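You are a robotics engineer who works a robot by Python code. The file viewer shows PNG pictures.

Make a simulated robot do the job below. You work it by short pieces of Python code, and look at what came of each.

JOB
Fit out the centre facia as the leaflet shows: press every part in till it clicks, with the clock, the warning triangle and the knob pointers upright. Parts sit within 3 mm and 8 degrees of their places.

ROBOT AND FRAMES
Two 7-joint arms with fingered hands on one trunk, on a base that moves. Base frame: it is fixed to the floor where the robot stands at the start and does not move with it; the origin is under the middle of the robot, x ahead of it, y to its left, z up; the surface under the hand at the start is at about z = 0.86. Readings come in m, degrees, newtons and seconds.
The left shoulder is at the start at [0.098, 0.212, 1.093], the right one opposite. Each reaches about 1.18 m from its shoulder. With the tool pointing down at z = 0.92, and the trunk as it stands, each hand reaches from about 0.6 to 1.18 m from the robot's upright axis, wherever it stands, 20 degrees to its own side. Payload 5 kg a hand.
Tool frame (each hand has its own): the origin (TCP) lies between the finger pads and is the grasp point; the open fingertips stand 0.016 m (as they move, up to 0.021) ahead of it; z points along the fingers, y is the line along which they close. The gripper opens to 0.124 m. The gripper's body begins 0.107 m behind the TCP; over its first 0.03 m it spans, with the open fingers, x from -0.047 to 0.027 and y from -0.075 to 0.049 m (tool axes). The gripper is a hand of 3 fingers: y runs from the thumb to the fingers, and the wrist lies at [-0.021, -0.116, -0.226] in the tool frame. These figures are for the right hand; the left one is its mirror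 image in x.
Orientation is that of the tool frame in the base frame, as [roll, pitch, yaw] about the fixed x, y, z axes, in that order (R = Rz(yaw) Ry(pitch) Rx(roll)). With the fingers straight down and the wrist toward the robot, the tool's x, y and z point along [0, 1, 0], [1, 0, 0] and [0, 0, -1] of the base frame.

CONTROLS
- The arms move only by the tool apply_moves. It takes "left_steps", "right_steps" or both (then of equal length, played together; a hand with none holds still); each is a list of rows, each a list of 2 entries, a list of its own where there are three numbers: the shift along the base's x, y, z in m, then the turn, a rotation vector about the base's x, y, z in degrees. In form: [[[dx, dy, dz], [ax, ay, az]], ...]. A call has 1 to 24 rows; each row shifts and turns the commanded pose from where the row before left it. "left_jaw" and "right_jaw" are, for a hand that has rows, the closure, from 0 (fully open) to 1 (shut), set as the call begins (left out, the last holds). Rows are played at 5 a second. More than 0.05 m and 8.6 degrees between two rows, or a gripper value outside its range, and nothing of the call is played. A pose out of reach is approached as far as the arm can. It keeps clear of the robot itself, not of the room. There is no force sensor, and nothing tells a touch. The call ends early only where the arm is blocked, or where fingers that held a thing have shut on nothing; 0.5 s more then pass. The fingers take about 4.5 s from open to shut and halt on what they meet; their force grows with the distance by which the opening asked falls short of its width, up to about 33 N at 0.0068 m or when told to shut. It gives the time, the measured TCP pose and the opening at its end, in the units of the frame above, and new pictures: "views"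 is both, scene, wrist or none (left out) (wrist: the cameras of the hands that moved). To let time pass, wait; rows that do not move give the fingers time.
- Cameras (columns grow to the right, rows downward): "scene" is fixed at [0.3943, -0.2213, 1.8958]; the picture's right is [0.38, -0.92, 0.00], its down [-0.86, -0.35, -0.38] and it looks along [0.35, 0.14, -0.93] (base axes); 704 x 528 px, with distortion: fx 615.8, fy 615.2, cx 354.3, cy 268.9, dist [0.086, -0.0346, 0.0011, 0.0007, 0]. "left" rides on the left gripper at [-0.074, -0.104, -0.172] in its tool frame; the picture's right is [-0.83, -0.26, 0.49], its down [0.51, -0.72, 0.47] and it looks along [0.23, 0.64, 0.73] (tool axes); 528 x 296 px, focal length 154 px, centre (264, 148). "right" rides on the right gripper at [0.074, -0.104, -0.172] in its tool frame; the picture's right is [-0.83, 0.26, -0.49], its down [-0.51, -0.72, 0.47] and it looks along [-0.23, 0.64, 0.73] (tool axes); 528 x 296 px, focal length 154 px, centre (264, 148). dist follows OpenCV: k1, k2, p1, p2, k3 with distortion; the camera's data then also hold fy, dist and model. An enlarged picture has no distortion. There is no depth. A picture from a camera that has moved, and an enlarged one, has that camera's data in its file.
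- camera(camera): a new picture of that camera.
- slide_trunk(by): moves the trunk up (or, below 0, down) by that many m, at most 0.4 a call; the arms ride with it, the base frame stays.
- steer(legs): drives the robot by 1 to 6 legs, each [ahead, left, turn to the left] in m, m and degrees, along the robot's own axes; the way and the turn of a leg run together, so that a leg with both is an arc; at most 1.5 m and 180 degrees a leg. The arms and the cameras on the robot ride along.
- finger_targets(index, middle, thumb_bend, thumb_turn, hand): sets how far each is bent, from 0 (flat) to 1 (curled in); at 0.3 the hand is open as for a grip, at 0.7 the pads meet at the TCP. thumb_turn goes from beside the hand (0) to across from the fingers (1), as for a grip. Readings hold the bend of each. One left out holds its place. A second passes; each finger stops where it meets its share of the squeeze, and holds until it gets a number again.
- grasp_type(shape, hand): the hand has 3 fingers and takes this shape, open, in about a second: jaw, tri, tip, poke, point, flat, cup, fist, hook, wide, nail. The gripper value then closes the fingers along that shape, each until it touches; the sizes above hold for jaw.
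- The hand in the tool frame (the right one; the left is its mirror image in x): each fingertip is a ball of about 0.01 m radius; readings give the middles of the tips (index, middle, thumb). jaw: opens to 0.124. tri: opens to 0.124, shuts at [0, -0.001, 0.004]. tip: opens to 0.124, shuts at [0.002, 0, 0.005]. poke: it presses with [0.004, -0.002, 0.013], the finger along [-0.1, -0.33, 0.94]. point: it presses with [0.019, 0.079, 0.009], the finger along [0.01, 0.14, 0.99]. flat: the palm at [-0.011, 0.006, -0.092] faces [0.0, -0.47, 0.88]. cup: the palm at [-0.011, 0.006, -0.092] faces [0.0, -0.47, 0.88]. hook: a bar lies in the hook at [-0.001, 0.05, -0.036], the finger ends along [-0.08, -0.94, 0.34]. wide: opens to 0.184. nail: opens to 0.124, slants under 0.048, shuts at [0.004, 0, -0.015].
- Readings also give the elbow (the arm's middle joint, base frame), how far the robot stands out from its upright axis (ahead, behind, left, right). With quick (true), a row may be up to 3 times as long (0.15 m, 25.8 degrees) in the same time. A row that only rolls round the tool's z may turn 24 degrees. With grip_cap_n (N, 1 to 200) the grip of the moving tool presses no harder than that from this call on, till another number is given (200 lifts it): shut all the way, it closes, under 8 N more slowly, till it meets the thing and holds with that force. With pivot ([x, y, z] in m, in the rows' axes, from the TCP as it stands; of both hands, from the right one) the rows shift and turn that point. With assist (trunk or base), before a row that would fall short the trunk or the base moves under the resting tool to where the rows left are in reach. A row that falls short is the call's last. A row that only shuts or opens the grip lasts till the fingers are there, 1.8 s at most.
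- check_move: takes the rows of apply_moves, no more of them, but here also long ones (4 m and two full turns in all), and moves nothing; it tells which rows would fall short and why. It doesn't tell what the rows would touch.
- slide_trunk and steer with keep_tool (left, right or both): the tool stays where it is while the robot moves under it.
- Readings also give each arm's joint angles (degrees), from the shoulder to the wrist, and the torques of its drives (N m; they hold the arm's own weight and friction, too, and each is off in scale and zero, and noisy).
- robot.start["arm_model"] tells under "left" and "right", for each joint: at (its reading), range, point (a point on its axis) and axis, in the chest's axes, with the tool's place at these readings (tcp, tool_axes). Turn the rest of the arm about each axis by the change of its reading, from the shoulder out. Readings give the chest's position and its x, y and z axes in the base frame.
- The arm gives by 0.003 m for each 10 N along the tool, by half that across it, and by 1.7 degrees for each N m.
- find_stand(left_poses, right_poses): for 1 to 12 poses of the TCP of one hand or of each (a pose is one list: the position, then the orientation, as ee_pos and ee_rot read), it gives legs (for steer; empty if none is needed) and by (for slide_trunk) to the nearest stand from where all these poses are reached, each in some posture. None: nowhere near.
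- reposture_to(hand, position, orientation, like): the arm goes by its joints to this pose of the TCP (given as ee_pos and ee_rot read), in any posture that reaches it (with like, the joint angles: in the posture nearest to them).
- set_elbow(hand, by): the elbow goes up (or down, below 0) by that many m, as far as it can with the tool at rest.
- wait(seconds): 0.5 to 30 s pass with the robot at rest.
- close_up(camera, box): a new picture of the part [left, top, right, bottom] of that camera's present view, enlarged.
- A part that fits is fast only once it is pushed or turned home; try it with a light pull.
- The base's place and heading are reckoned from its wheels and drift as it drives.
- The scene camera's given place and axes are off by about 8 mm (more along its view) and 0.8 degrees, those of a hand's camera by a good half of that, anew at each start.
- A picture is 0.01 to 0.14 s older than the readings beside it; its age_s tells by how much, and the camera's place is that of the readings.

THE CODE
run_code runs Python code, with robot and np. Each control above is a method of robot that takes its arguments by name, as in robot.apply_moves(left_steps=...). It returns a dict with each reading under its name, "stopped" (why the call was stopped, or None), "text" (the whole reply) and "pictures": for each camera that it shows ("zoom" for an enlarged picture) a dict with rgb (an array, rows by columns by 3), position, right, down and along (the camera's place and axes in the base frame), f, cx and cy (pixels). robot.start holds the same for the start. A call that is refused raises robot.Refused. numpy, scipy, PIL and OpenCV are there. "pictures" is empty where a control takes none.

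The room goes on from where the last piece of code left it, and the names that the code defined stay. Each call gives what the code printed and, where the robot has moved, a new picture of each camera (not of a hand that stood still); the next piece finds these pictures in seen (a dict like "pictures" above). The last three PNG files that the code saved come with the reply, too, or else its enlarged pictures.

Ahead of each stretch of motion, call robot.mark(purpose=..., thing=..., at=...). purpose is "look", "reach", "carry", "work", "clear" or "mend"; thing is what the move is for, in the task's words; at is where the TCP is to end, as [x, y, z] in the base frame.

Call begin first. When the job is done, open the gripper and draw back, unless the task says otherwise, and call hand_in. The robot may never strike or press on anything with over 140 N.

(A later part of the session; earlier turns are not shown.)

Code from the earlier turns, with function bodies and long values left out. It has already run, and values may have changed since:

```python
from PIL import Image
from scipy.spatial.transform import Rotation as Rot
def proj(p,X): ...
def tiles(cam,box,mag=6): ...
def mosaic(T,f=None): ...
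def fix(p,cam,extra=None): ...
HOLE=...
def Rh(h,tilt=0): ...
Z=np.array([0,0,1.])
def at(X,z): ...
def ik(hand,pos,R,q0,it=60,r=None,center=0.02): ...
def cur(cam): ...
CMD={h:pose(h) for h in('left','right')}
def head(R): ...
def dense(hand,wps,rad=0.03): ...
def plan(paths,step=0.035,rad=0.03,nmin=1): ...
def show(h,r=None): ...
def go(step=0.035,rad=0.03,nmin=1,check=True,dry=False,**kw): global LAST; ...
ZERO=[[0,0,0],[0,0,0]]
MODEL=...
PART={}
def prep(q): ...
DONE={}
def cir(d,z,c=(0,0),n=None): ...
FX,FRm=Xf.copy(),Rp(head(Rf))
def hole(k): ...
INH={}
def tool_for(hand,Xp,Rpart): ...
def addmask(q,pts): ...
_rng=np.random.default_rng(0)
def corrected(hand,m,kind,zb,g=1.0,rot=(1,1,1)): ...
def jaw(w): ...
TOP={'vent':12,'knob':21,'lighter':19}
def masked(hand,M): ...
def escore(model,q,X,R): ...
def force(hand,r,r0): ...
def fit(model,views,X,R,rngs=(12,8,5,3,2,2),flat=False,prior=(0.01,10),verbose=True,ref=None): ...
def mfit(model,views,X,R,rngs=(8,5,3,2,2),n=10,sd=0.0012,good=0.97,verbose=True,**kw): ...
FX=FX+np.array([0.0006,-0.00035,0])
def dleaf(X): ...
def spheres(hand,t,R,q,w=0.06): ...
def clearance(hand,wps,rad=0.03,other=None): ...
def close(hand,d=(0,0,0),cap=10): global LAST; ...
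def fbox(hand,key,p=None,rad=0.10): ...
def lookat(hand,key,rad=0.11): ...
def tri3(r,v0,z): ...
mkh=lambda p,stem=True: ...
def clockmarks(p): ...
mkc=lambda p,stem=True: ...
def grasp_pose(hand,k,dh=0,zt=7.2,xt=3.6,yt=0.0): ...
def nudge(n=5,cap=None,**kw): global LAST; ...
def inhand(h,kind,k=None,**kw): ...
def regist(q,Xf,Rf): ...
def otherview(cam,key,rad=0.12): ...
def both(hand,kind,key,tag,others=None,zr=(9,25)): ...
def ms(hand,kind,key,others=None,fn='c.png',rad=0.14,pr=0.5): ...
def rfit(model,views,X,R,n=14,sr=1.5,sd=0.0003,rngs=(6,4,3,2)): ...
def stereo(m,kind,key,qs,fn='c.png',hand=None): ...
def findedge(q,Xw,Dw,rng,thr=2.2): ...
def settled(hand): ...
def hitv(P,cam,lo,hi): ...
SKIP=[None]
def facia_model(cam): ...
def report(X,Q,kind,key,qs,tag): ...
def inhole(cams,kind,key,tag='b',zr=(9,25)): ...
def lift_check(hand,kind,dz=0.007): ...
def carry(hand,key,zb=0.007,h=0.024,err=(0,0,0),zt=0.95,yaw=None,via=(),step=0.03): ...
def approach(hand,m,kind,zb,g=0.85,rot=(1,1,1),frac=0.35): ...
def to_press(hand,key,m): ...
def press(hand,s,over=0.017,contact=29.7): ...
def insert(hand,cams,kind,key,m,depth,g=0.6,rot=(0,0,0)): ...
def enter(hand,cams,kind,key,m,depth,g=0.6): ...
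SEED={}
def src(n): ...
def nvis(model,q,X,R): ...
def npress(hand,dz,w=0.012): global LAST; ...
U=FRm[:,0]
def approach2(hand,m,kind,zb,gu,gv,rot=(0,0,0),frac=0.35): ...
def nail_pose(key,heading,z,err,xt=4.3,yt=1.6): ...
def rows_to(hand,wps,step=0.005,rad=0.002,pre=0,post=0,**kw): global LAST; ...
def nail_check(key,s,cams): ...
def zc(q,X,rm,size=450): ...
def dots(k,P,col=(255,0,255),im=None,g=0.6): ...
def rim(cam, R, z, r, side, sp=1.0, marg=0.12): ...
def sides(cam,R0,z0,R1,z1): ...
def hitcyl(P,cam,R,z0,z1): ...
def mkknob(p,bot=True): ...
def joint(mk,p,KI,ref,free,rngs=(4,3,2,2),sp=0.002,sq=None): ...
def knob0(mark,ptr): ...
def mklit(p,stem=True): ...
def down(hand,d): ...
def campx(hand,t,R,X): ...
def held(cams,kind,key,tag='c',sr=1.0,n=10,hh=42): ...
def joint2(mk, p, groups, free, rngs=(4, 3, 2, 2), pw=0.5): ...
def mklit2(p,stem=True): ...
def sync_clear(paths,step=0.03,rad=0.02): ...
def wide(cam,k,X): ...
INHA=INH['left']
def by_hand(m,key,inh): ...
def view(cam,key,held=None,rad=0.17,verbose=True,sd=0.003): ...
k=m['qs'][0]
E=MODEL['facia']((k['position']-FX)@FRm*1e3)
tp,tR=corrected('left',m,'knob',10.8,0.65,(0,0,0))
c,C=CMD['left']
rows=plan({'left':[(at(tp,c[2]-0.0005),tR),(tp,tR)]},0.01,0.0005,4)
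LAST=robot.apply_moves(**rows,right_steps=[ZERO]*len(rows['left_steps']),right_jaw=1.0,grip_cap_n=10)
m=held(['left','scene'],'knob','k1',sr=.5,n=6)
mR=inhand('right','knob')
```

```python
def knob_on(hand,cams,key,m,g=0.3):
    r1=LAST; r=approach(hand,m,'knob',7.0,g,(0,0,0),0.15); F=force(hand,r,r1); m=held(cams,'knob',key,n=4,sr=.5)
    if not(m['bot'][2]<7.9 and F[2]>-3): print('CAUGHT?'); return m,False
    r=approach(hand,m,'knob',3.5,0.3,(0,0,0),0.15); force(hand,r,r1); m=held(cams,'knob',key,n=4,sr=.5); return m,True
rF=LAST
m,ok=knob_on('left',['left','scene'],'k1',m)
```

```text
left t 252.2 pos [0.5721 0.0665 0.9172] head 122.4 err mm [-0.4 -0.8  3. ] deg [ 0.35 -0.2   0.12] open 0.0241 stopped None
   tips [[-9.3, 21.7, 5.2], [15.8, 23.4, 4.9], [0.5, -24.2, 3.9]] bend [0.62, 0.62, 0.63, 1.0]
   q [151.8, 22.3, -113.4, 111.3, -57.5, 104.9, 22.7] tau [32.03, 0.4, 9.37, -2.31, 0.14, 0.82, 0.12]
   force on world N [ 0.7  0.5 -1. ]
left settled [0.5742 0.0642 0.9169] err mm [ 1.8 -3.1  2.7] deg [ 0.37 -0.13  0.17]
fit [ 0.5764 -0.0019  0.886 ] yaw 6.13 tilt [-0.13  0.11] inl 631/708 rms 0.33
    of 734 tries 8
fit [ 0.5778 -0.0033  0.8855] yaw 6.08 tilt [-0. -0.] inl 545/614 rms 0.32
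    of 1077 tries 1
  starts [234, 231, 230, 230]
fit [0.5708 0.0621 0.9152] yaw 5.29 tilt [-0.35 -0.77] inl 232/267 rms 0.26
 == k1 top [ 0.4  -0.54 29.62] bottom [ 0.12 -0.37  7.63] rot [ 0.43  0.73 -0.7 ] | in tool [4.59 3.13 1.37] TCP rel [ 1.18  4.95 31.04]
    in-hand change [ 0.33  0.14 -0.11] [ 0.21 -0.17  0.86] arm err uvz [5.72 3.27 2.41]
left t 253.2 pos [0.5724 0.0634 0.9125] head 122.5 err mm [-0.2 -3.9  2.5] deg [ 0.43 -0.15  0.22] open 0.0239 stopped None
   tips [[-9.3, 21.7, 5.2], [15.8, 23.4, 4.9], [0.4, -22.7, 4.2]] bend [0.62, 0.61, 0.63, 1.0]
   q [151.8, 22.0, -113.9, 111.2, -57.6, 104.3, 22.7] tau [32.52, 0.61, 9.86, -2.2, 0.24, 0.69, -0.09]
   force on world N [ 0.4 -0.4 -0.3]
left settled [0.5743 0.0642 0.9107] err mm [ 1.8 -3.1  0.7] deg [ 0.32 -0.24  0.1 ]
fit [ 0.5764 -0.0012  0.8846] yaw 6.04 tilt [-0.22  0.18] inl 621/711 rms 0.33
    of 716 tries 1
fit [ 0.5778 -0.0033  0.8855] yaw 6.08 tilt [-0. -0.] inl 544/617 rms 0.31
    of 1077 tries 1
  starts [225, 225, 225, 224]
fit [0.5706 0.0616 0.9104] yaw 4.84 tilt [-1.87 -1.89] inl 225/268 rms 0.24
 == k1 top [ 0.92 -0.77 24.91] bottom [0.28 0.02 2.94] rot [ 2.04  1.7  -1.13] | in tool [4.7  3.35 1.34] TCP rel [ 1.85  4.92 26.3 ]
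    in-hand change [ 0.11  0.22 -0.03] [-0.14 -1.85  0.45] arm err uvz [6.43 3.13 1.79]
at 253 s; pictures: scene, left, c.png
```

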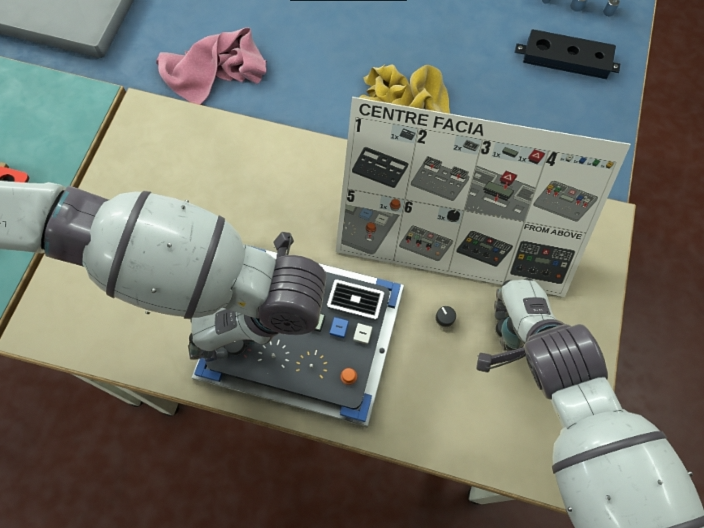

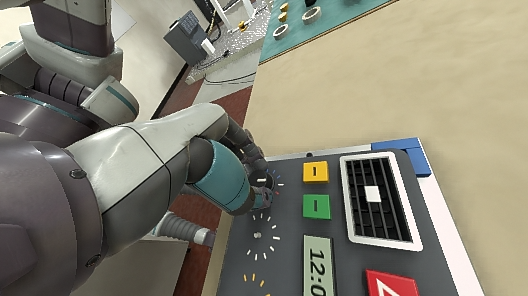

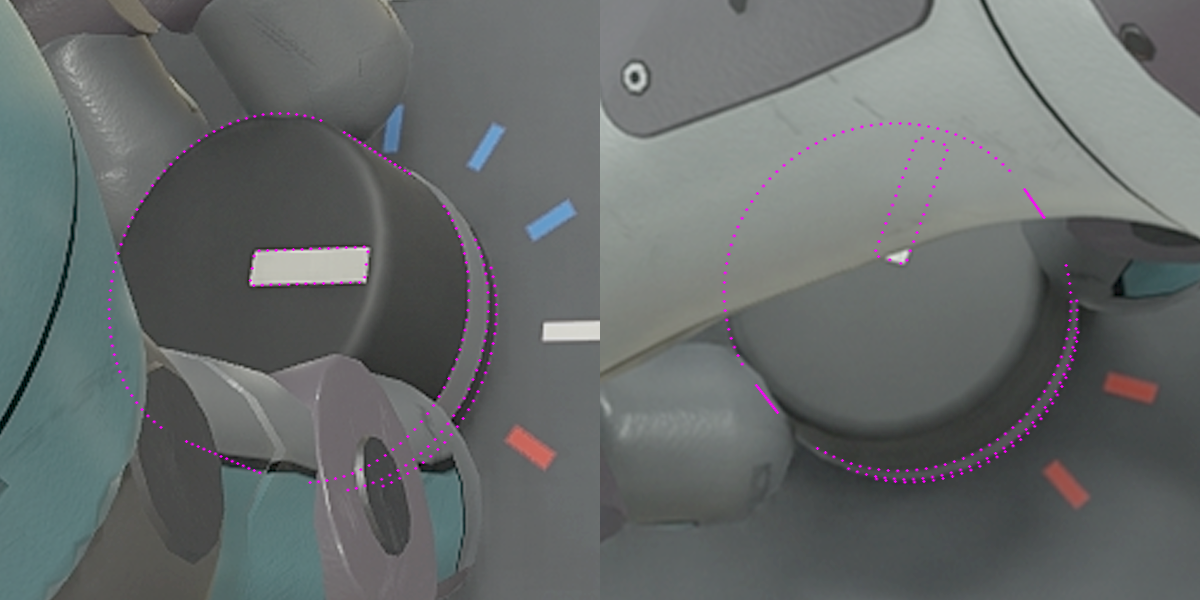

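```python
robot.mark(purpose='work',thing='knob',at=(hole('k1')+Z*0.024).tolist())
c,C=CMD['left']; cSeat=c+FRm@np.array([-0.7,0.7,-2.7])/1e3
rows_to('left',[(at(cSeat,c[2]-0.0008),C),(cSeat-Z*0.0075,C)],step=0.003,rad=0.0005); force('left',LAST,rF)
s=held(['left','scene'],'knob','k1',n=8,sr=1.2)
```

```text
left t 254.6 pos [0.5721 0.0648 0.9075] head 122.4 err mm [-1.1 -3.3  7.7] deg [ 0.35 -0.2   0.12] open 0.0276 stopped None
   tips [[-9.5, 21.0, 3.3], [15.6, 21.9, 4.3], [0.5, -23.1, 2.9]] bend [0.63, 0.62, 0.61, 1.0]
   q [151.3, 22.2, -114.0, 111.3, -58.1, 104.1, 22.7] tau [26.77, -0.23, 6.23, -1.14, 0.34, -0.26, -0.2]
   force on world N [ -0.8   0.5 -11.1]
left settled [0.5725 0.0653 0.9066] err mm [-0.7 -2.8  6.7] deg [ 0.3  -0.22  0.17]
fit [ 0.5745 -0.0011  0.8854] yaw 6.13 tilt [-0.12  0.16] inl 611/686 rms 0.35
    of 717 tries 2
fit [ 0.5778 -0.0033  0.8855] yaw 6.08 tilt [-0.  0.] inl 544/620 rms 0.32
    of 1077 tries 1
  starts [218, 217, 217, 217, 216, 216, 215, 210]
fit [0.5714 0.0625 0.9079] yaw 5.30 tilt [ 0.4  -0.19] inl 220/261 rms 0.26
 == k1 top [ 0.08  0.13 22.39] bottom [-0.   -0.01  0.39] rot [-0.38  0.23 -0.7 ] | in tool [ 4.11  2.88 -1.05] TCP rel [ 0.84  5.11 21.38]
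    in-hand change [-0.59 -0.47 -2.39] [ 0.15  2.86 -0.46] arm err uvz [6.12 2.62 7.08]
at 255 s; pictures: scene, left, c.png
```

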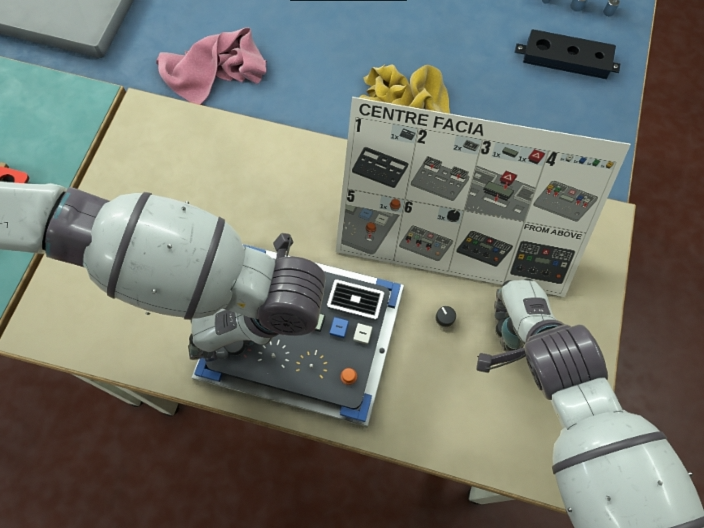

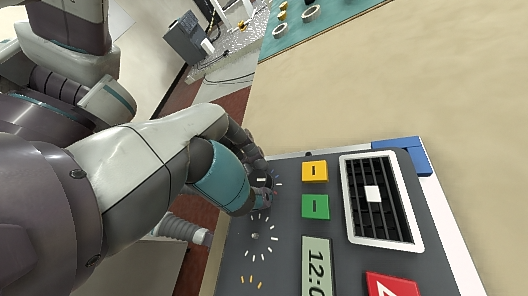

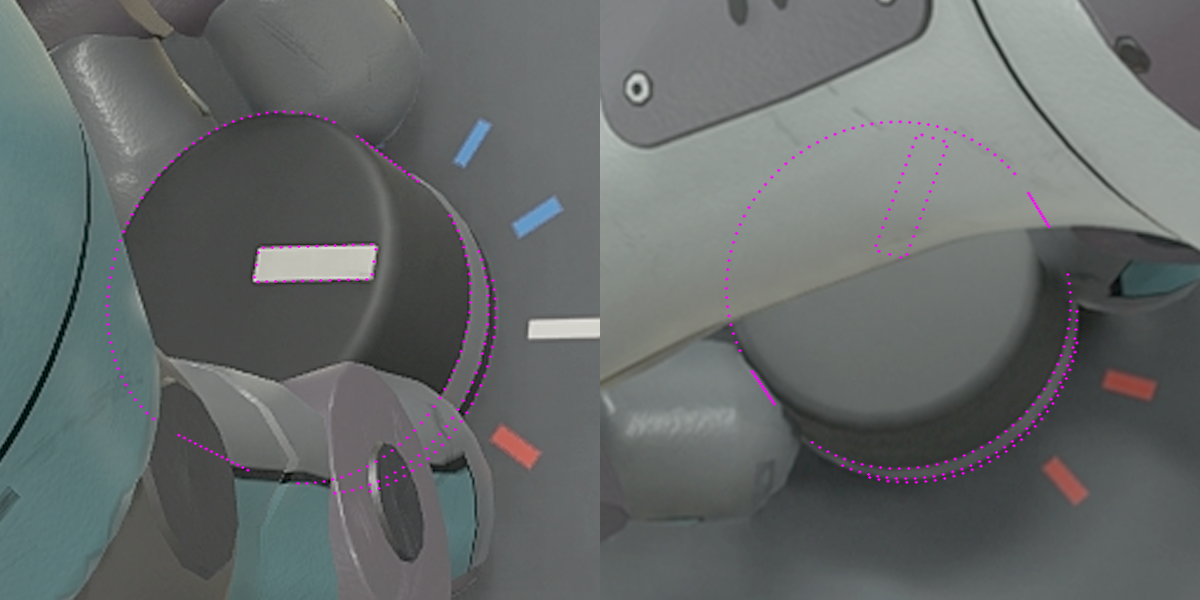

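```python
rows_to('left',[(cSeat+Z*0.0018,C)],step=0.005); force('left',LAST,rF)
s=held(['left','scene'],'knob','k1',n=4,sr=.5)
s=inhole(['left','scene'],'knob','k1',zr=(20,29))
```

```text
left t 255.5 pos [0.5723 0.066  0.9097] head 122.4 err mm [-0.9 -2.1  0.6] deg [ 0.29 -0.12  0.11] open 0.0257 stopped None
   tips [[-7.9, 20.9, 3.4], [15.5, 22.1, 4.4], [0.4, -24.1, 4.3]] bend [0.63, 0.62, 0.62, 1.0]
   q [151.5, 22.3, -113.8, 111.5, -58.0, 104.3, 22.8] tau [33.12, 0.85, 9.39, -1.71, 0.47, 1.47, 0.06]
   force on world N [-0.8  1.9  1.2]
left settled [0.574  0.0665 0.9084] err mm [ 0.9 -1.6 -0.7] deg [ 0.3  -0.2   0.05]
fit [ 0.5757 -0.0002  0.885 ] yaw 5.95 tilt [-0.19  0.12] inl 607/698 rms 0.33
    of 716 tries 2
fit [ 0.5776 -0.003   0.8855] yaw 6.03 tilt [-0. -0.] inl 532/621 rms 0.31
    of 1077 tries 8
  starts [213, 212, 212, 208]
fit [0.5714 0.0625 0.9079] yaw 5.24 tilt [ 0.26 -0.17] inl 216/269 rms 0.24
 == k1 top [ 0.07  0.09 22.39] bottom [-0.   -0.    0.39] rot [-0.24  0.2  -0.76] | in tool [4.47 2.78 1.07] TCP rel [ 0.58  5.32 23.5 ]
    in-hand change [ 0.36 -0.11  2.12] [ 0.11 -0.2   0.12] arm err uvz [ 5.86  2.83 -0.1 ]
left settled [0.574  0.0665 0.9084] err mm [ 0.9 -1.6 -0.7] deg [ 0.3  -0.2   0.05]
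fit [ 0.5757 -0.0002  0.885 ] yaw 5.95 tilt [-0.19  0.12] inl 605/696 rms 0.33
    of 723 tries 1
fit [ 0.5776 -0.003   0.8855] yaw 6.03 tilt [-0. -0.] inl 534/618 rms 0.31
    of 1118 tries 8
fit [0.5714 0.0625 0.9079] yaw 5.34 tilt [ 0.28 -0.23] inl 215/269 rms 0.24
 == k1 top [ 0.08  0.09 22.38] bottom [-0.02 -0.01  0.38] rot [-0.26  0.25 -0.66] | in tool [4.47 2.77 1.08] TCP rel [ 0.58  5.31 23.51]
at 256 s; pictures: scene, c.png, b.png
```

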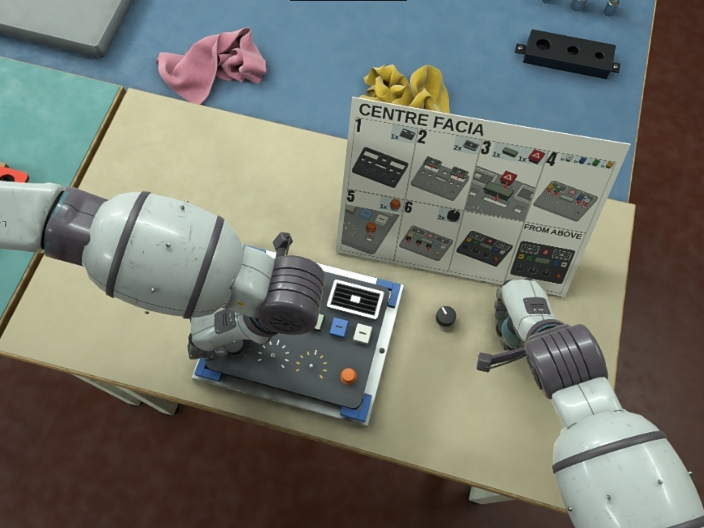

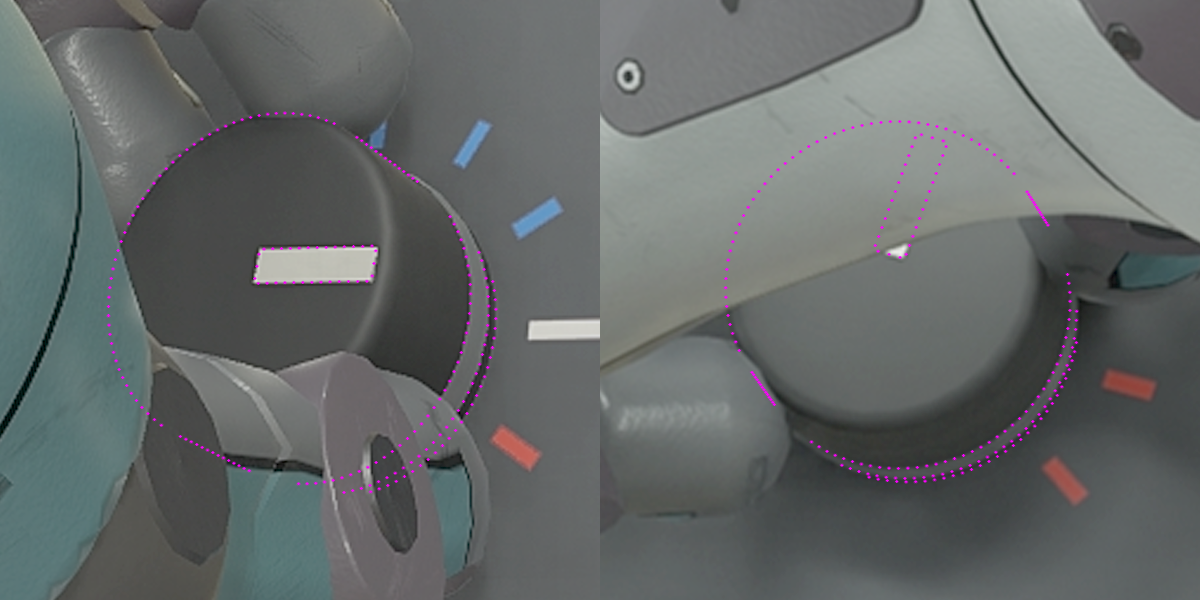

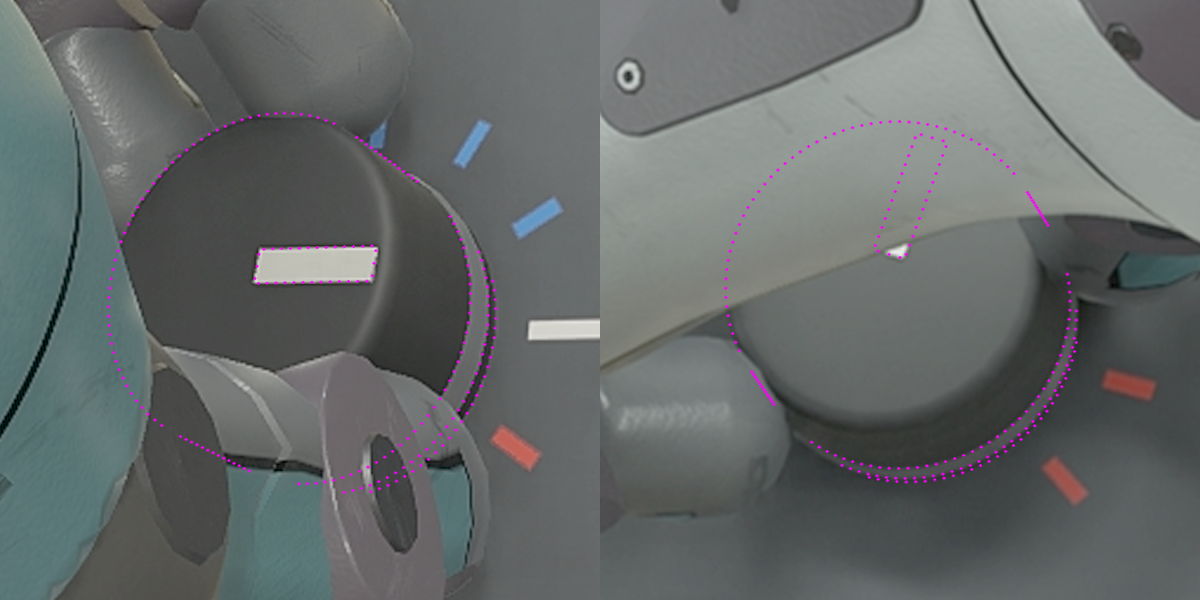

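```python
rows_to('left',[(cSeat+Z*0.0036,C)],step=0.005); force('left',LAST,rF)
s=held(['left','scene'],'knob','k1',n=4,sr=.5)
```

```text
left t 256.3 pos [0.5714 0.0656 0.9113] head 122.4 err mm [-1.8 -2.5  0.4] deg [ 0.35 -0.2   0.12] open 0.0249 stopped None
   tips [[-9.2, 19.4, 3.8], [15.3, 22.0, 4.5], [0.4, -24.1, 4.3]] bend [0.63, 0.62, 0.62, 1.0]
   q [151.6, 22.4, -113.7, 111.6, -57.9, 104.4, 22.8] tau [32.52, 0.35, 9.78, -3.26, 0.42, 1.64, 0.11]
   force on world N [-0.1  1.9  2.2]
left settled [0.5723 0.0663 0.9115] err mm [-0.9 -1.8  0.6] deg [ 0.31 -0.24  0.04]
fit [ 0.5744 -0.0006  0.8876] yaw 6.00 tilt [-0.11 -0.21] inl 626/687 rms 0.36
    of 733 tries 2
fit [ 0.5775 -0.0029  0.8855] yaw 5.98 tilt [-0. -0.] inl 519/631 rms 0.36
    of 1077 tries 8
  starts [218, 217, 217, 217]
fit [0.5714 0.0626 0.9079] yaw 4.77 tilt [ 0.25 -0.32] inl 220/263 rms 0.31
 == k1 top [-0.03  0.11 22.38] bottom [-0.16  0.03  0.38] rot [-0.22  0.34 -1.23] | in tool [4.18 2.31 1.21] TCP rel [ 0.19  4.87 23.64]
    in-hand change [-0.28 -0.47  0.14] [-0.45 -0.15  0.43] arm err uvz [ 5.47  2.39 -1.77]
at 256 s; pictures: scene, c.png
```

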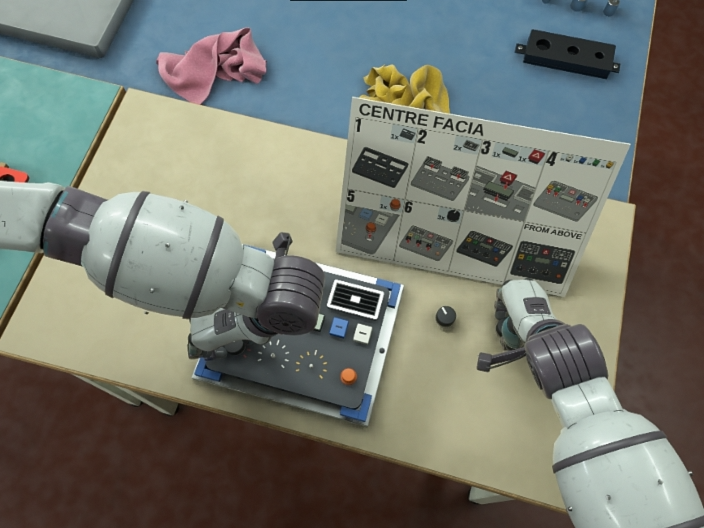

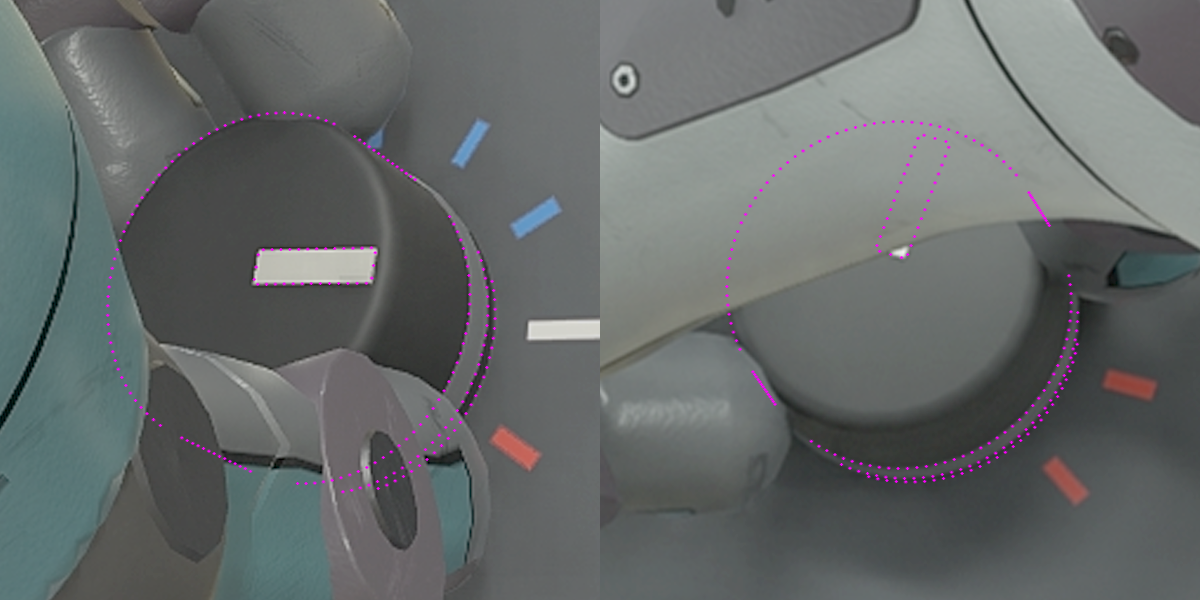

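```python
DONE['k1']='knob'; TOP['knob']=23
robot.mark(purpose='clear',thing='knob',at=[0.61,0.28,0.98])
rows_to('left',[(cSeat+Z*0.0005,C)],step=0.005)
c,C=CMD['left']; rl=plan({'left':[(at(c,0.935),C)]},0.012,0.01,1)['left_steps']; n=len(rl)
rr_=[ZERO]*(3+n-2)+[[[0,0,0.0035],[0,0,0]]]*2
LAST=robot.apply_moves(left_steps=[ZERO]*3+rl,right_steps=rr_,left_jaw=jaw(0.05)); CMD['left']=(at(c,0.935),C); CMD['right']=(CMD['right'][0]+Z*0.007,CMD['right'][1]); show('left'); show('right')
s=inhole(['left','scene'],'knob','k1',zr=(20,29))
mR=inhand('right','knob')
```

```text
left t 257.0 pos [0.5731 0.066  0.9096] head 122.4 err mm [-0.1 -2.1  1.8] deg [ 0.35 -0.2   0.12] open 0.0248 stopped None
   tips [[-9.2, 20.8, 5.1], [15.3, 22.0, 4.5], [0.4, -24.1, 4.3]] bend [0.63, 0.62, 0.62, 1.0]
   q [151.4, 22.3, -113.8, 111.4, -58.0, 104.3, 22.8] tau [31.97, 0.68, 9.87, -2.43, 0.17, 0.9, 0.17]
left t 260.1 pos [0.5736 0.0657 0.9374] head 122.5 err mm [ 0.4 -2.4  2.4] deg [ 0.35 -0.2   0.22] open 0.049 stopped None
   tips [[-7.9, 34.8, 4.8], [16.0, 34.2, 4.2], [0.2, -36.0, 3.4]] bend [0.54, 0.53, 0.54, 1.0]
   q [153.4, 22.5, -112.9, 110.8, -56.1, 105.9, 22.0] tau [31.54, -0.31, 9.7, -2.73, 0.27, 0.98, -0.01]
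right t 260.1 pos [ 0.7724 -0.3548  0.8865] head 17.6 err mm [-0.1  0.2 -0.9] deg [-0.06  0.19 -0.38] open 0.0258 stopped None
   tips [[8.8, 22.1, 5.3], [-15.1, 22.0, 4.9], [1.0, -24.8, 2.7]] bend [0.62, 0.62, 0.61, 1.0]
   q [141.2, 69.2, -106.6, 107.1, -100.0, 52.0, -155.3] tau [23.96, -13.22, 19.46, -1.4, -0.42, -0.86, 0.36]
left settled [0.5738 0.0656 0.9359] err mm [ 0.6 -2.5  0.9] deg [ 0.36 -0.17  0.17]
fit [ 0.5747 -0.001   0.8857] yaw 6.02 tilt [-0.1   0.05] inl 676/718 rms 0.35
    of 702 tries 2
fit [ 0.5776 -0.003   0.8855] yaw 5.98 tilt [-0. -0.] inl 558/626 rms 0.33
    of 1050 tries 1
fit [0.5714 0.0626 0.9078] yaw 4.98 tilt [0.27 0.28] inl 345/371 rms 0.27
 == k1 top [-0.03  0.1  22.31] bottom [ 0.07 -0.02  0.31] rot [-0.3  -0.25 -1.02] | in tool [ 5.37  3.32 27.92] TCP rel [ 0.7   6.11 50.28]
right settled [ 0.7726 -0.3539  0.8861] err mm [ 0.1  1.1 -1.3] deg [-0.06  0.22 -0.22]
fit [ 0.7763 -0.3561  0.8852] yaw 170.01 tilt [0.52 1.08] inl 119/125 rms 0.25
 in tool [-3.2   2.86  0.9 ] slip [ 0.99 -0.87 -2.72]
at 260 s; pictures: scene, right, left, b.png, right.png
```

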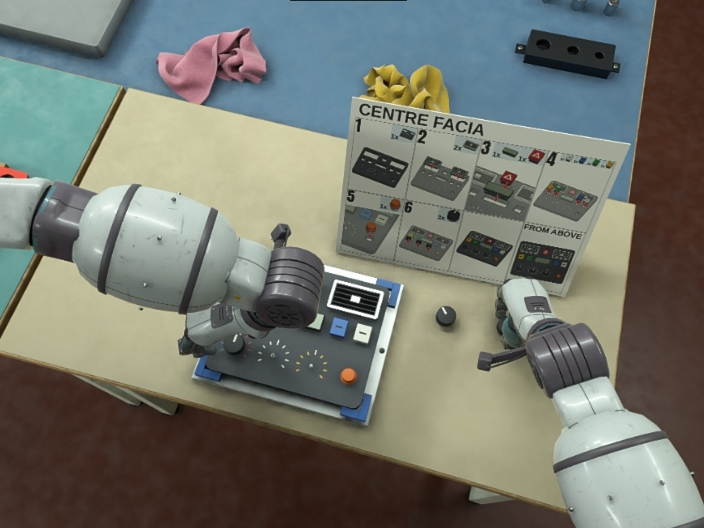

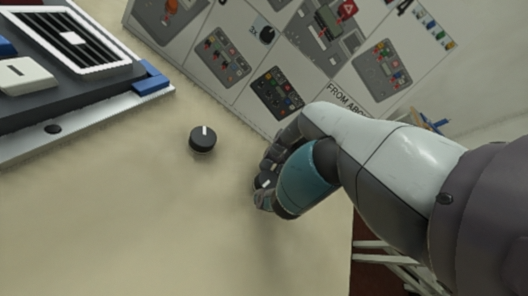

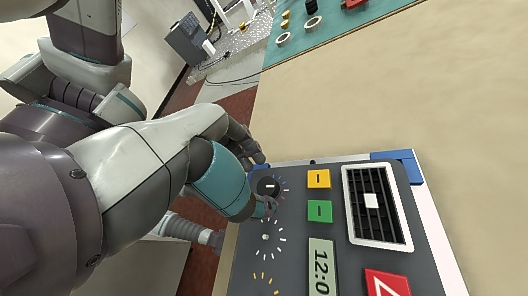

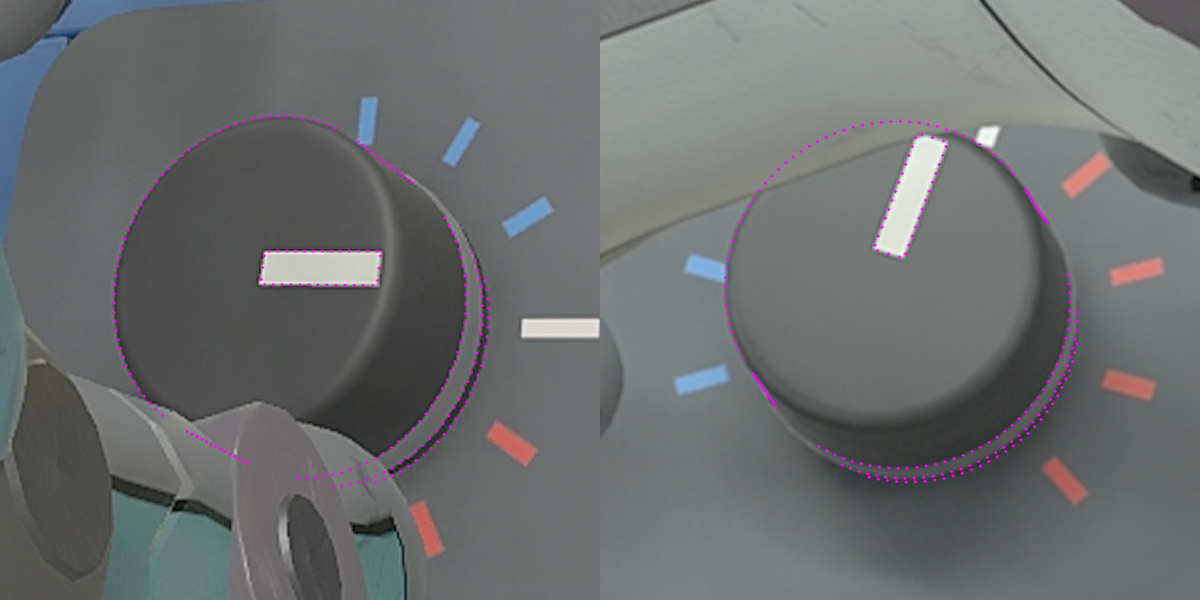

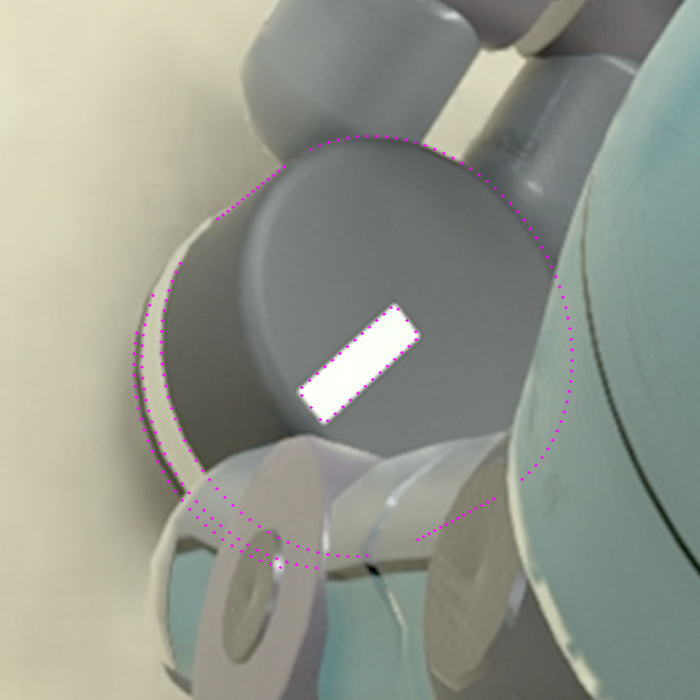

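```python
def trap(n,a,b,ramp):
    w=np.zeros(n); m=b-a; w[a:b]=np.minimum(np.minimum((np.arange(m)+0.6)/ramp,(np.arange(m)[::-1]+0.6)/ramp),1); return np.cumsum(w)/w.sum()
def custom(hand,pts,R1,turn,sp,sr,rad=0.02):
    c,C=CMD[hand]; s,X,_=dense(hand,[(p,C) for p in pts],rad); rest=Rot.from_matrix(C.T@Rot.from_rotvec(-Z*np.radians(turn)).as_matrix()@R1).as_rotvec(); rows=[]; p,R=c,C
    for a,b in zip(sp,sr):
        q=np.array([np.interp(a*s[-1],s,X[:,k]) for k in range(3)]); Q=Rot.from_rotvec(Z*np.radians(turn*b)).as_matrix()@C@Rot.from_rotvec(rest*b).as_matrix()
        rows.append([(q-p).tolist(),np.degrees(Rot.from_matrix(Q@R.T).as_rotvec()).tolist()]); p,R=q,Q
    print(hand,'max',np.linalg.norm(np.array(rows),axis=2).max(0).round(3)); return rows
def sync_rows(rows):
    st={h:[CMD[h][0].copy(),CMD[h][1],np.array(LAST[h+'_joint angles'])] for h in('left','right')}; out=[]
    for i in range(len(list(rows.values())[0])):
        S={}
        for h in st:
            if h+'_steps' in rows:
                d,w=rows[h+'_steps'][i]; st[h][0]=st[h][0]+d; st[h][1]=Rot.from_rotvec(np.radians(w)).as_matrix()@st[h][1]; st[h][2]=ik(h,*st[h],15)[0]
            S[h]=spheres(h,*st[h],0.045)
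        d=np.linalg.norm(S['left'][0][:,None]-S['right'][0][None],axis=2)-S['left'][1][:,None]-S['right'][1][None]
        out.append([d.min()]+[(dleaf(S[h][0])-S[h][1]).min() for h in st])
    out=np.array(out); print('rows',len(out),'arms',out[:,0].round(2),divmod(int(d.argmin()),d.shape[1]),'leaflet',out[:,1:].min(0).round(3),'q',[st[h][2].round(0) for h in st]); print(robot.check_move(**rows)['text'].split('\n')[0]); return out.min(0)
INH['right']=(np.array([-3.4,3.1,1.4])/1e3,INH['right'][1])
tpC,tRC=tool_for('right',hole('k2')+Z*0.039,FRm); tpC=tpC-FRm@np.array([-3,3,0])/1e3; print(tpC,head(tRC))
c,C=CMD['right']; PL=np.array([0.61,0.29,0.985]); RLw=Rh(-12)
rows=dict(right_steps=custom('right',[at(c,0.945),at(tpC,0.947),tpC],tRC,(head(tRC)-head(C))%360-360,trap(24,0,24,4),trap(24,0,23,2.5)),
          left_steps=custom('left',[CMD['left'][0]+[0,0.01,0.025],PL],RLw,-12-head(CMD['left'][1]),trap(24,0,20,4),trap(24,0,21,3)))
sync_rows(rows);
```

```text
[ 0.5801 -0.0084  0.926 ] -146.25055429156285
right max [0.024 7.911]
left max [0.015 7.378]
rows 24 arms [0.18 0.17 0.16 0.16 0.15 0.15 0.13 0.12 0.12 0.1  0.08 0.07 0.07 0.07 0.08 0.09 0.1  0.12 0.13 0.12 0.11 0.11 0.11 0.11] (5, 17) leaflet [0.198 0.034] q [array([ 146.,   78.,  -94.,  133., -102.,   72., -135.]), array([ 151.,   17., -113.,  101.,  -45.,  101.,   40.])]
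every row is in reach
at 260 s; pictures: scene
```

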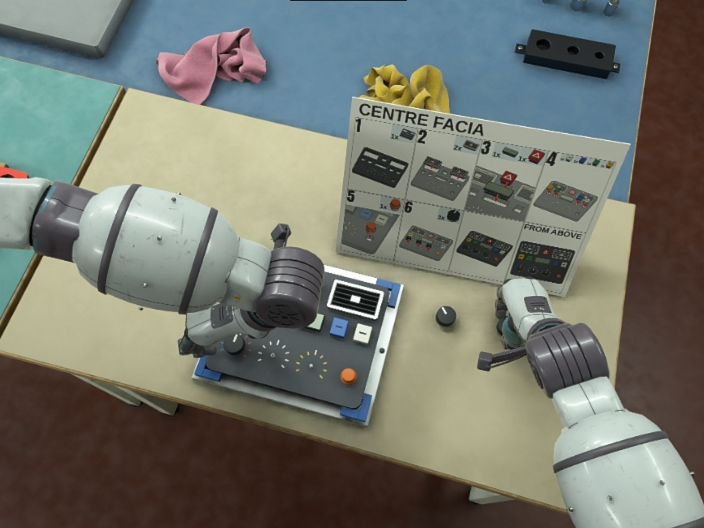

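```python
robot.mark(purpose='carry',thing='knob',at=(hole('k2')+Z*0.024).tolist())
LAST=robot.apply_moves(**rows); CMD['right']=(tpC,tRC); CMD['left']=(PL,RLw); show('left'); show('right'); assert not LAST['stopped']
SEED['left']=(FX,FRm)
m=held(['right','left','scene'],'knob','k2',sr=.6)
```

```text
left t 265.3 pos [0.61   0.2854 0.9881] head -11.8 err mm [ 0.  -4.6  3.1] deg [-0.16 -0.27  0.2 ] open 0.049 stopped None
   tips [[-7.9, 34.8, 4.8], [16.0, 34.2, 4.2], [0.2, -36.0, 3.4]] bend [0.54, 0.53, 0.54, 1.0]
   q [148.8, 77.7, -97.2, 132.6, -102.2, 71.0, -133.6] tau [17.39, -6.98, 10.31, -1.02, -0.34, -0.7, 0.09]
right t 265.3 pos [ 0.5787 -0.0069  0.9262] head -146.2 err mm [-1.4  1.5  0.2] deg [-0.04 -0.15  0.04] open 0.0247 stopped None
   tips [[8.5, 19.8, 4.7], [-15.8, 20.9, 4.9], [0.0, -26.0, 4.8]] bend [0.63, 0.63, 0.61, 1.0]
   q [151.0, 17.1, -113.6, 101.4, -44.5, 100.5, 40.3] tau [29.71, 0.35, 15.41, -4.3, 0.31, 1.21, 0.39]
right settled [ 0.5794 -0.0062  0.9268] err mm [-0.6  2.3  0.8] deg [ 0.1  -0.23  0.09]
fit [ 0.5726 -0.0029  0.8856] yaw 5.97 tilt [-0.06 -0.05] inl 763/792 rms 0.29
    of 803 tries 13
fit [ 0.5773 -0.0012  0.8855] yaw 6.07 tilt [ 0.15 -0.15] inl 949/986 rms 0.24
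    of 1170 tries 2
fit [ 0.5776 -0.0029  0.8856] yaw 5.98 tilt [ 0. -0.] inl 409/462 rms 0.29
    of 1206 tries 1
  starts [337, 337, 337, 337, 337, 337, 337, 337, 336, 336]
fit [ 0.5808 -0.0058  0.9253] yaw 6.08 tilt [0.18 0.54] inl 337/368 rms 0.23
 == k2 top [ 2.01  2.31 39.74] bottom [ 2.21  2.22 17.75] rot [-0.24 -0.51  0.08] | in tool [-3.68  2.76  1.38] TCP rel [ 3.95  6.47 41.16]
    in-hand change [-0.28 -0.34 -0.02] [-0.62  0.29  0.03] arm err uvz [-0.59  5.14  0.74]
at 265 s; pictures: scene, right, left, c.png
```

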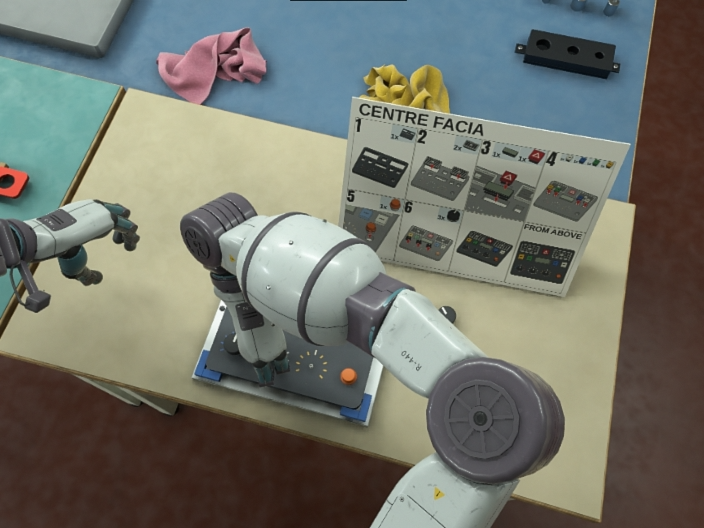

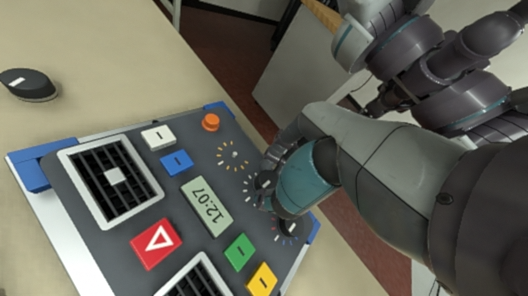

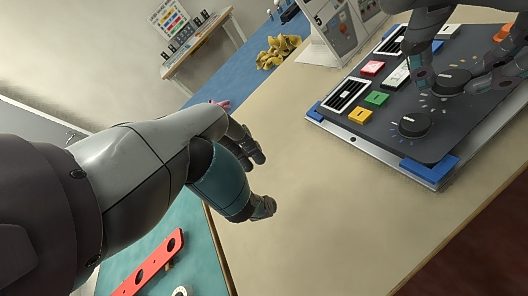

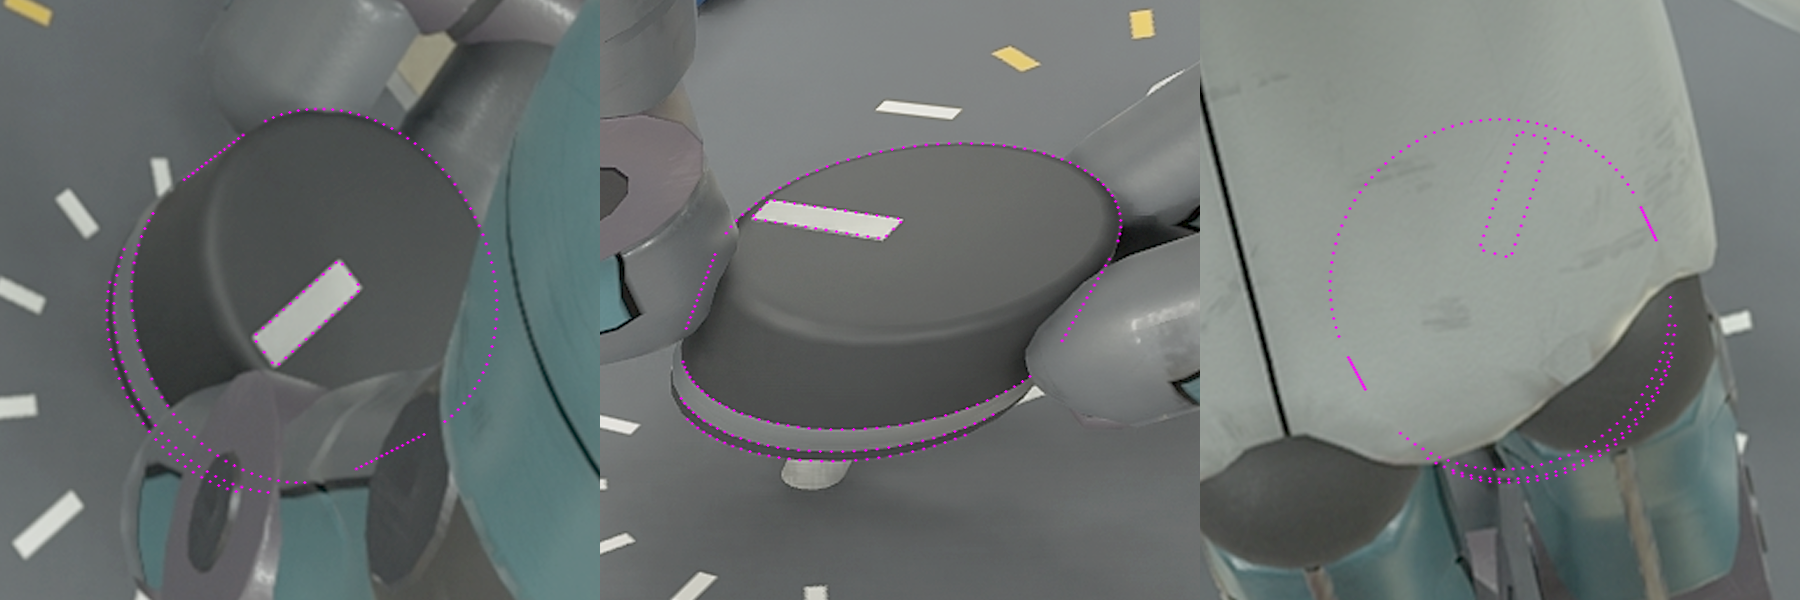

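```python
cams=['right','left']
approach2('right',m,'knob',11.5,0.85,0.85); m=held(cams,'knob','k2',sr=.5,n=5); rF=LAST
if np.hypot(*m['bot'][:2])<0.9: m,ok=knob_on('right',cams,'k2',m,0.5)
```

```text
right t 266.4 pos [ 0.5787 -0.0053  0.921 ] head -146.2 err mm [0.7 1.5 1.3] deg [ 0.04 -0.1   0.04] open 0.0247 stopped None
   tips [[8.5, 19.8, 4.7], [-15.8, 20.9, 4.9], [0.0, -26.0, 4.8]] bend [0.63, 0.63, 0.61, 1.0]
   q [150.6, 17.0, -113.7, 101.6, -44.9, 100.0, 40.5] tau [29.46, -1.24, 15.45, -4.7, 0.35, 1.21, 0.44]
right settled [ 0.5782 -0.0057  0.9201] err mm [0.2 1.1 0.4] deg [ 0.1  -0.24  0.14]
fit [ 0.5726 -0.0036  0.8853] yaw 5.96 tilt [-0.09 -0.01] inl 761/795 rms 0.30
    of 788 tries 1
fit [ 0.5773 -0.0011  0.8854] yaw 6.07 tilt [ 0.14 -0.14] inl 921/971 rms 0.24
    of 1170 tries 1
  starts [286, 286, 286, 286, 286]
fit [ 0.5796 -0.0047  0.9189] yaw 6.06 tilt [0.25 0.57] inl 286/308 rms 0.18
 == k2 top [ 0.74  1.27 33.39] bottom [ 0.95  1.15 11.39] rot [-0.31 -0.54  0.06] | in tool [-3.68  2.75  1.39] TCP rel [ 2.68  5.42 34.81]
    in-hand change [ 0.   -0.01  0.  ] [-0.08  0.04  0.07] arm err uvz [0.02 5.98 0.64]
at 266 s; pictures: scene, right, c.png
```

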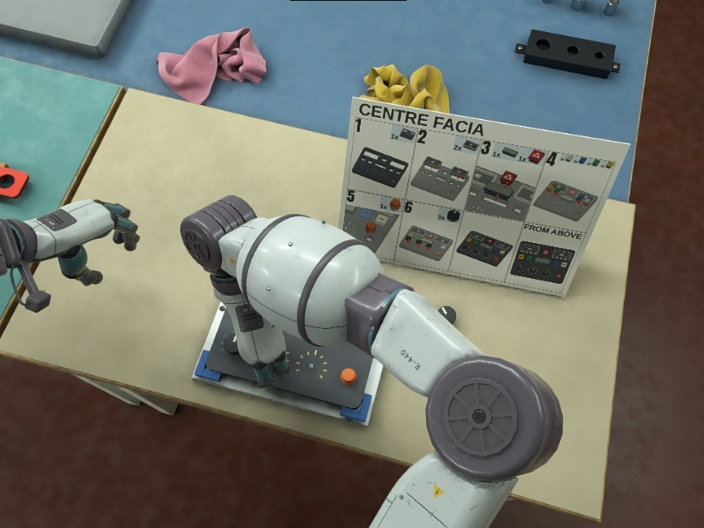

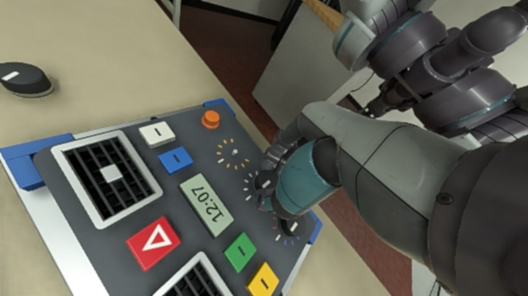

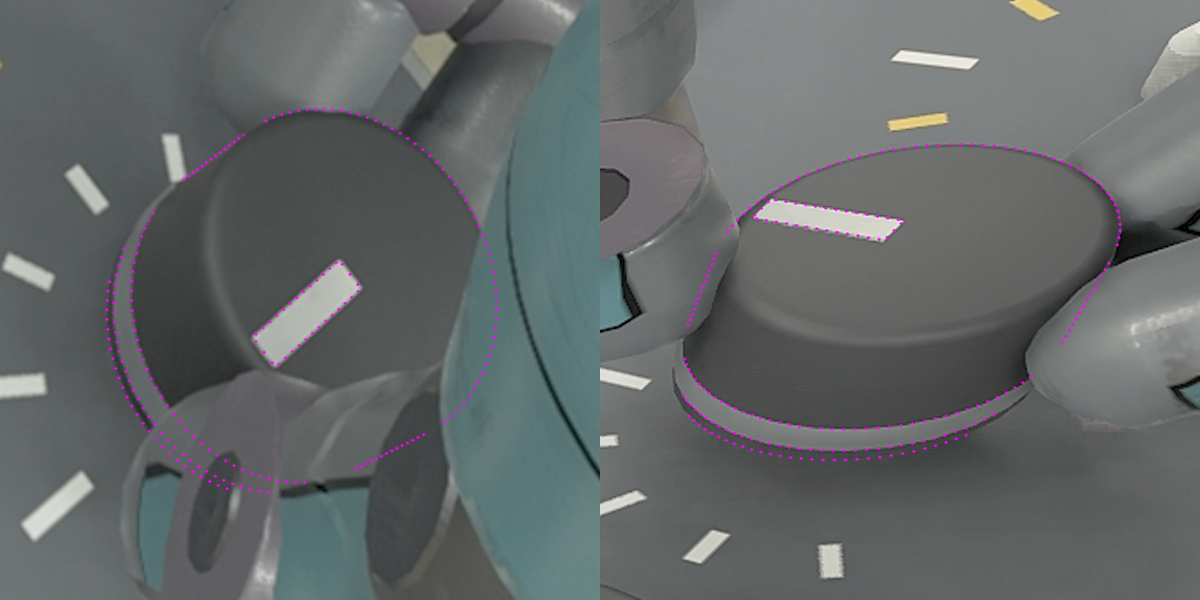

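```python
m,ok=knob_on('right',cams,'k2',m,0.75)
```

```text
right t 267.6 pos [ 0.5771 -0.0047  0.9138] head -146.2 err mm [ 0.   1.4 -1.5] deg [ 0.04 -0.1   0.04] open 0.0246 stopped None
   tips [[8.5, 19.8, 4.7], [-15.8, 20.9, 4.9], [-0.1, -25.4, 3.4]] bend [0.63, 0.63, 0.61, 1.0]
   q [150.1, 16.9, -113.8, 101.7, -45.2, 99.7, 40.6] tau [30.17, -0.47, 15.2, -4.63, 0.07, 1.28, 0.49]
   force on world N [ 0.9 -0.7  0.1]
right settled [ 0.5769 -0.0053  0.9129] err mm [-0.1  0.9 -2.4] deg [ 0.02 -0.12  0.13]
fit [ 0.5717 -0.0036  0.8837] yaw 5.95 tilt [-0.01  0.09] inl 738/770 rms 0.31
    of 766 tries 1
fit [ 0.5774 -0.0011  0.8855] yaw 6.07 tilt [ 0.14 -0.14] inl 888/954 rms 0.26
    of 1160 tries 1
  starts [299, 299, 299, 299]
fit [ 0.5791 -0.0044  0.9134] yaw 6.26 tilt [ 0.98 -0.49] inl 299/314 rms 0.20
 == k2 top [ 0.46  0.8  27.9 ] bottom [0.23 0.45 5.91] rot [-0.92  0.6   0.25] | in tool [-3.61  2.83  1.31] TCP rel [ 2.29  4.99 29.25]
    in-hand change [ 0.07  0.08 -0.07] [ 0.01 -1.26 -0.19] arm err uvz [ 0.35  6.41 -0.54]
right t 268.4 pos [ 0.5768 -0.0045  0.9137] head -146.2 err mm [-0.1  1.6  0.8] deg [ 0.04 -0.1   0.04] open 0.0246 stopped None
   tips [[8.5, 19.8, 4.7], [-15.8, 20.9, 4.9], [0.5, -24.5, 4.2]] bend [0.63, 0.63, 0.61, 1.0]
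   q [150.1, 17.0, -113.8, 101.9, -45.3, 99.5, 40.7] tau [29.99, 0.23, 14.88, -4.21, 0.34, 1.42, 0.44]
   force on world N [-0.2 -1.2  0.1]
right settled [ 0.5758 -0.0056  0.9127] err mm [-1.1  0.5 -0.3] deg [ 0.09 -0.24  0.15]
fit [ 0.5716 -0.0037  0.8847] yaw 5.98 tilt [-0.08  0.03] inl 735/768 rms 0.31
    of 765 tries 1
fit [ 0.5773 -0.0011  0.8855] yaw 6.06 tilt [ 0.14 -0.14] inl 877/925 rms 0.25
    of 1160 tries 1
  starts [302, 302, 302, 302]
fit [ 0.5782 -0.0045  0.9121] yaw 6.23 tilt [0.22 0.21] inl 302/321 rms 0.21
 == k2 top [ 0.42 -0.07 26.53] bottom [ 0.49 -0.16  4.53] rot [-0.24 -0.18  0.23] | in tool [-3.65  2.72  1.38] TCP rel [ 2.34  4.04 27.95]
    in-hand change [-0.04 -0.11  0.07] [0.19 0.99 0.03] arm err uvz [0.47 5.6  0.57]
at 268 s; pictures: scene, right, c.png
```

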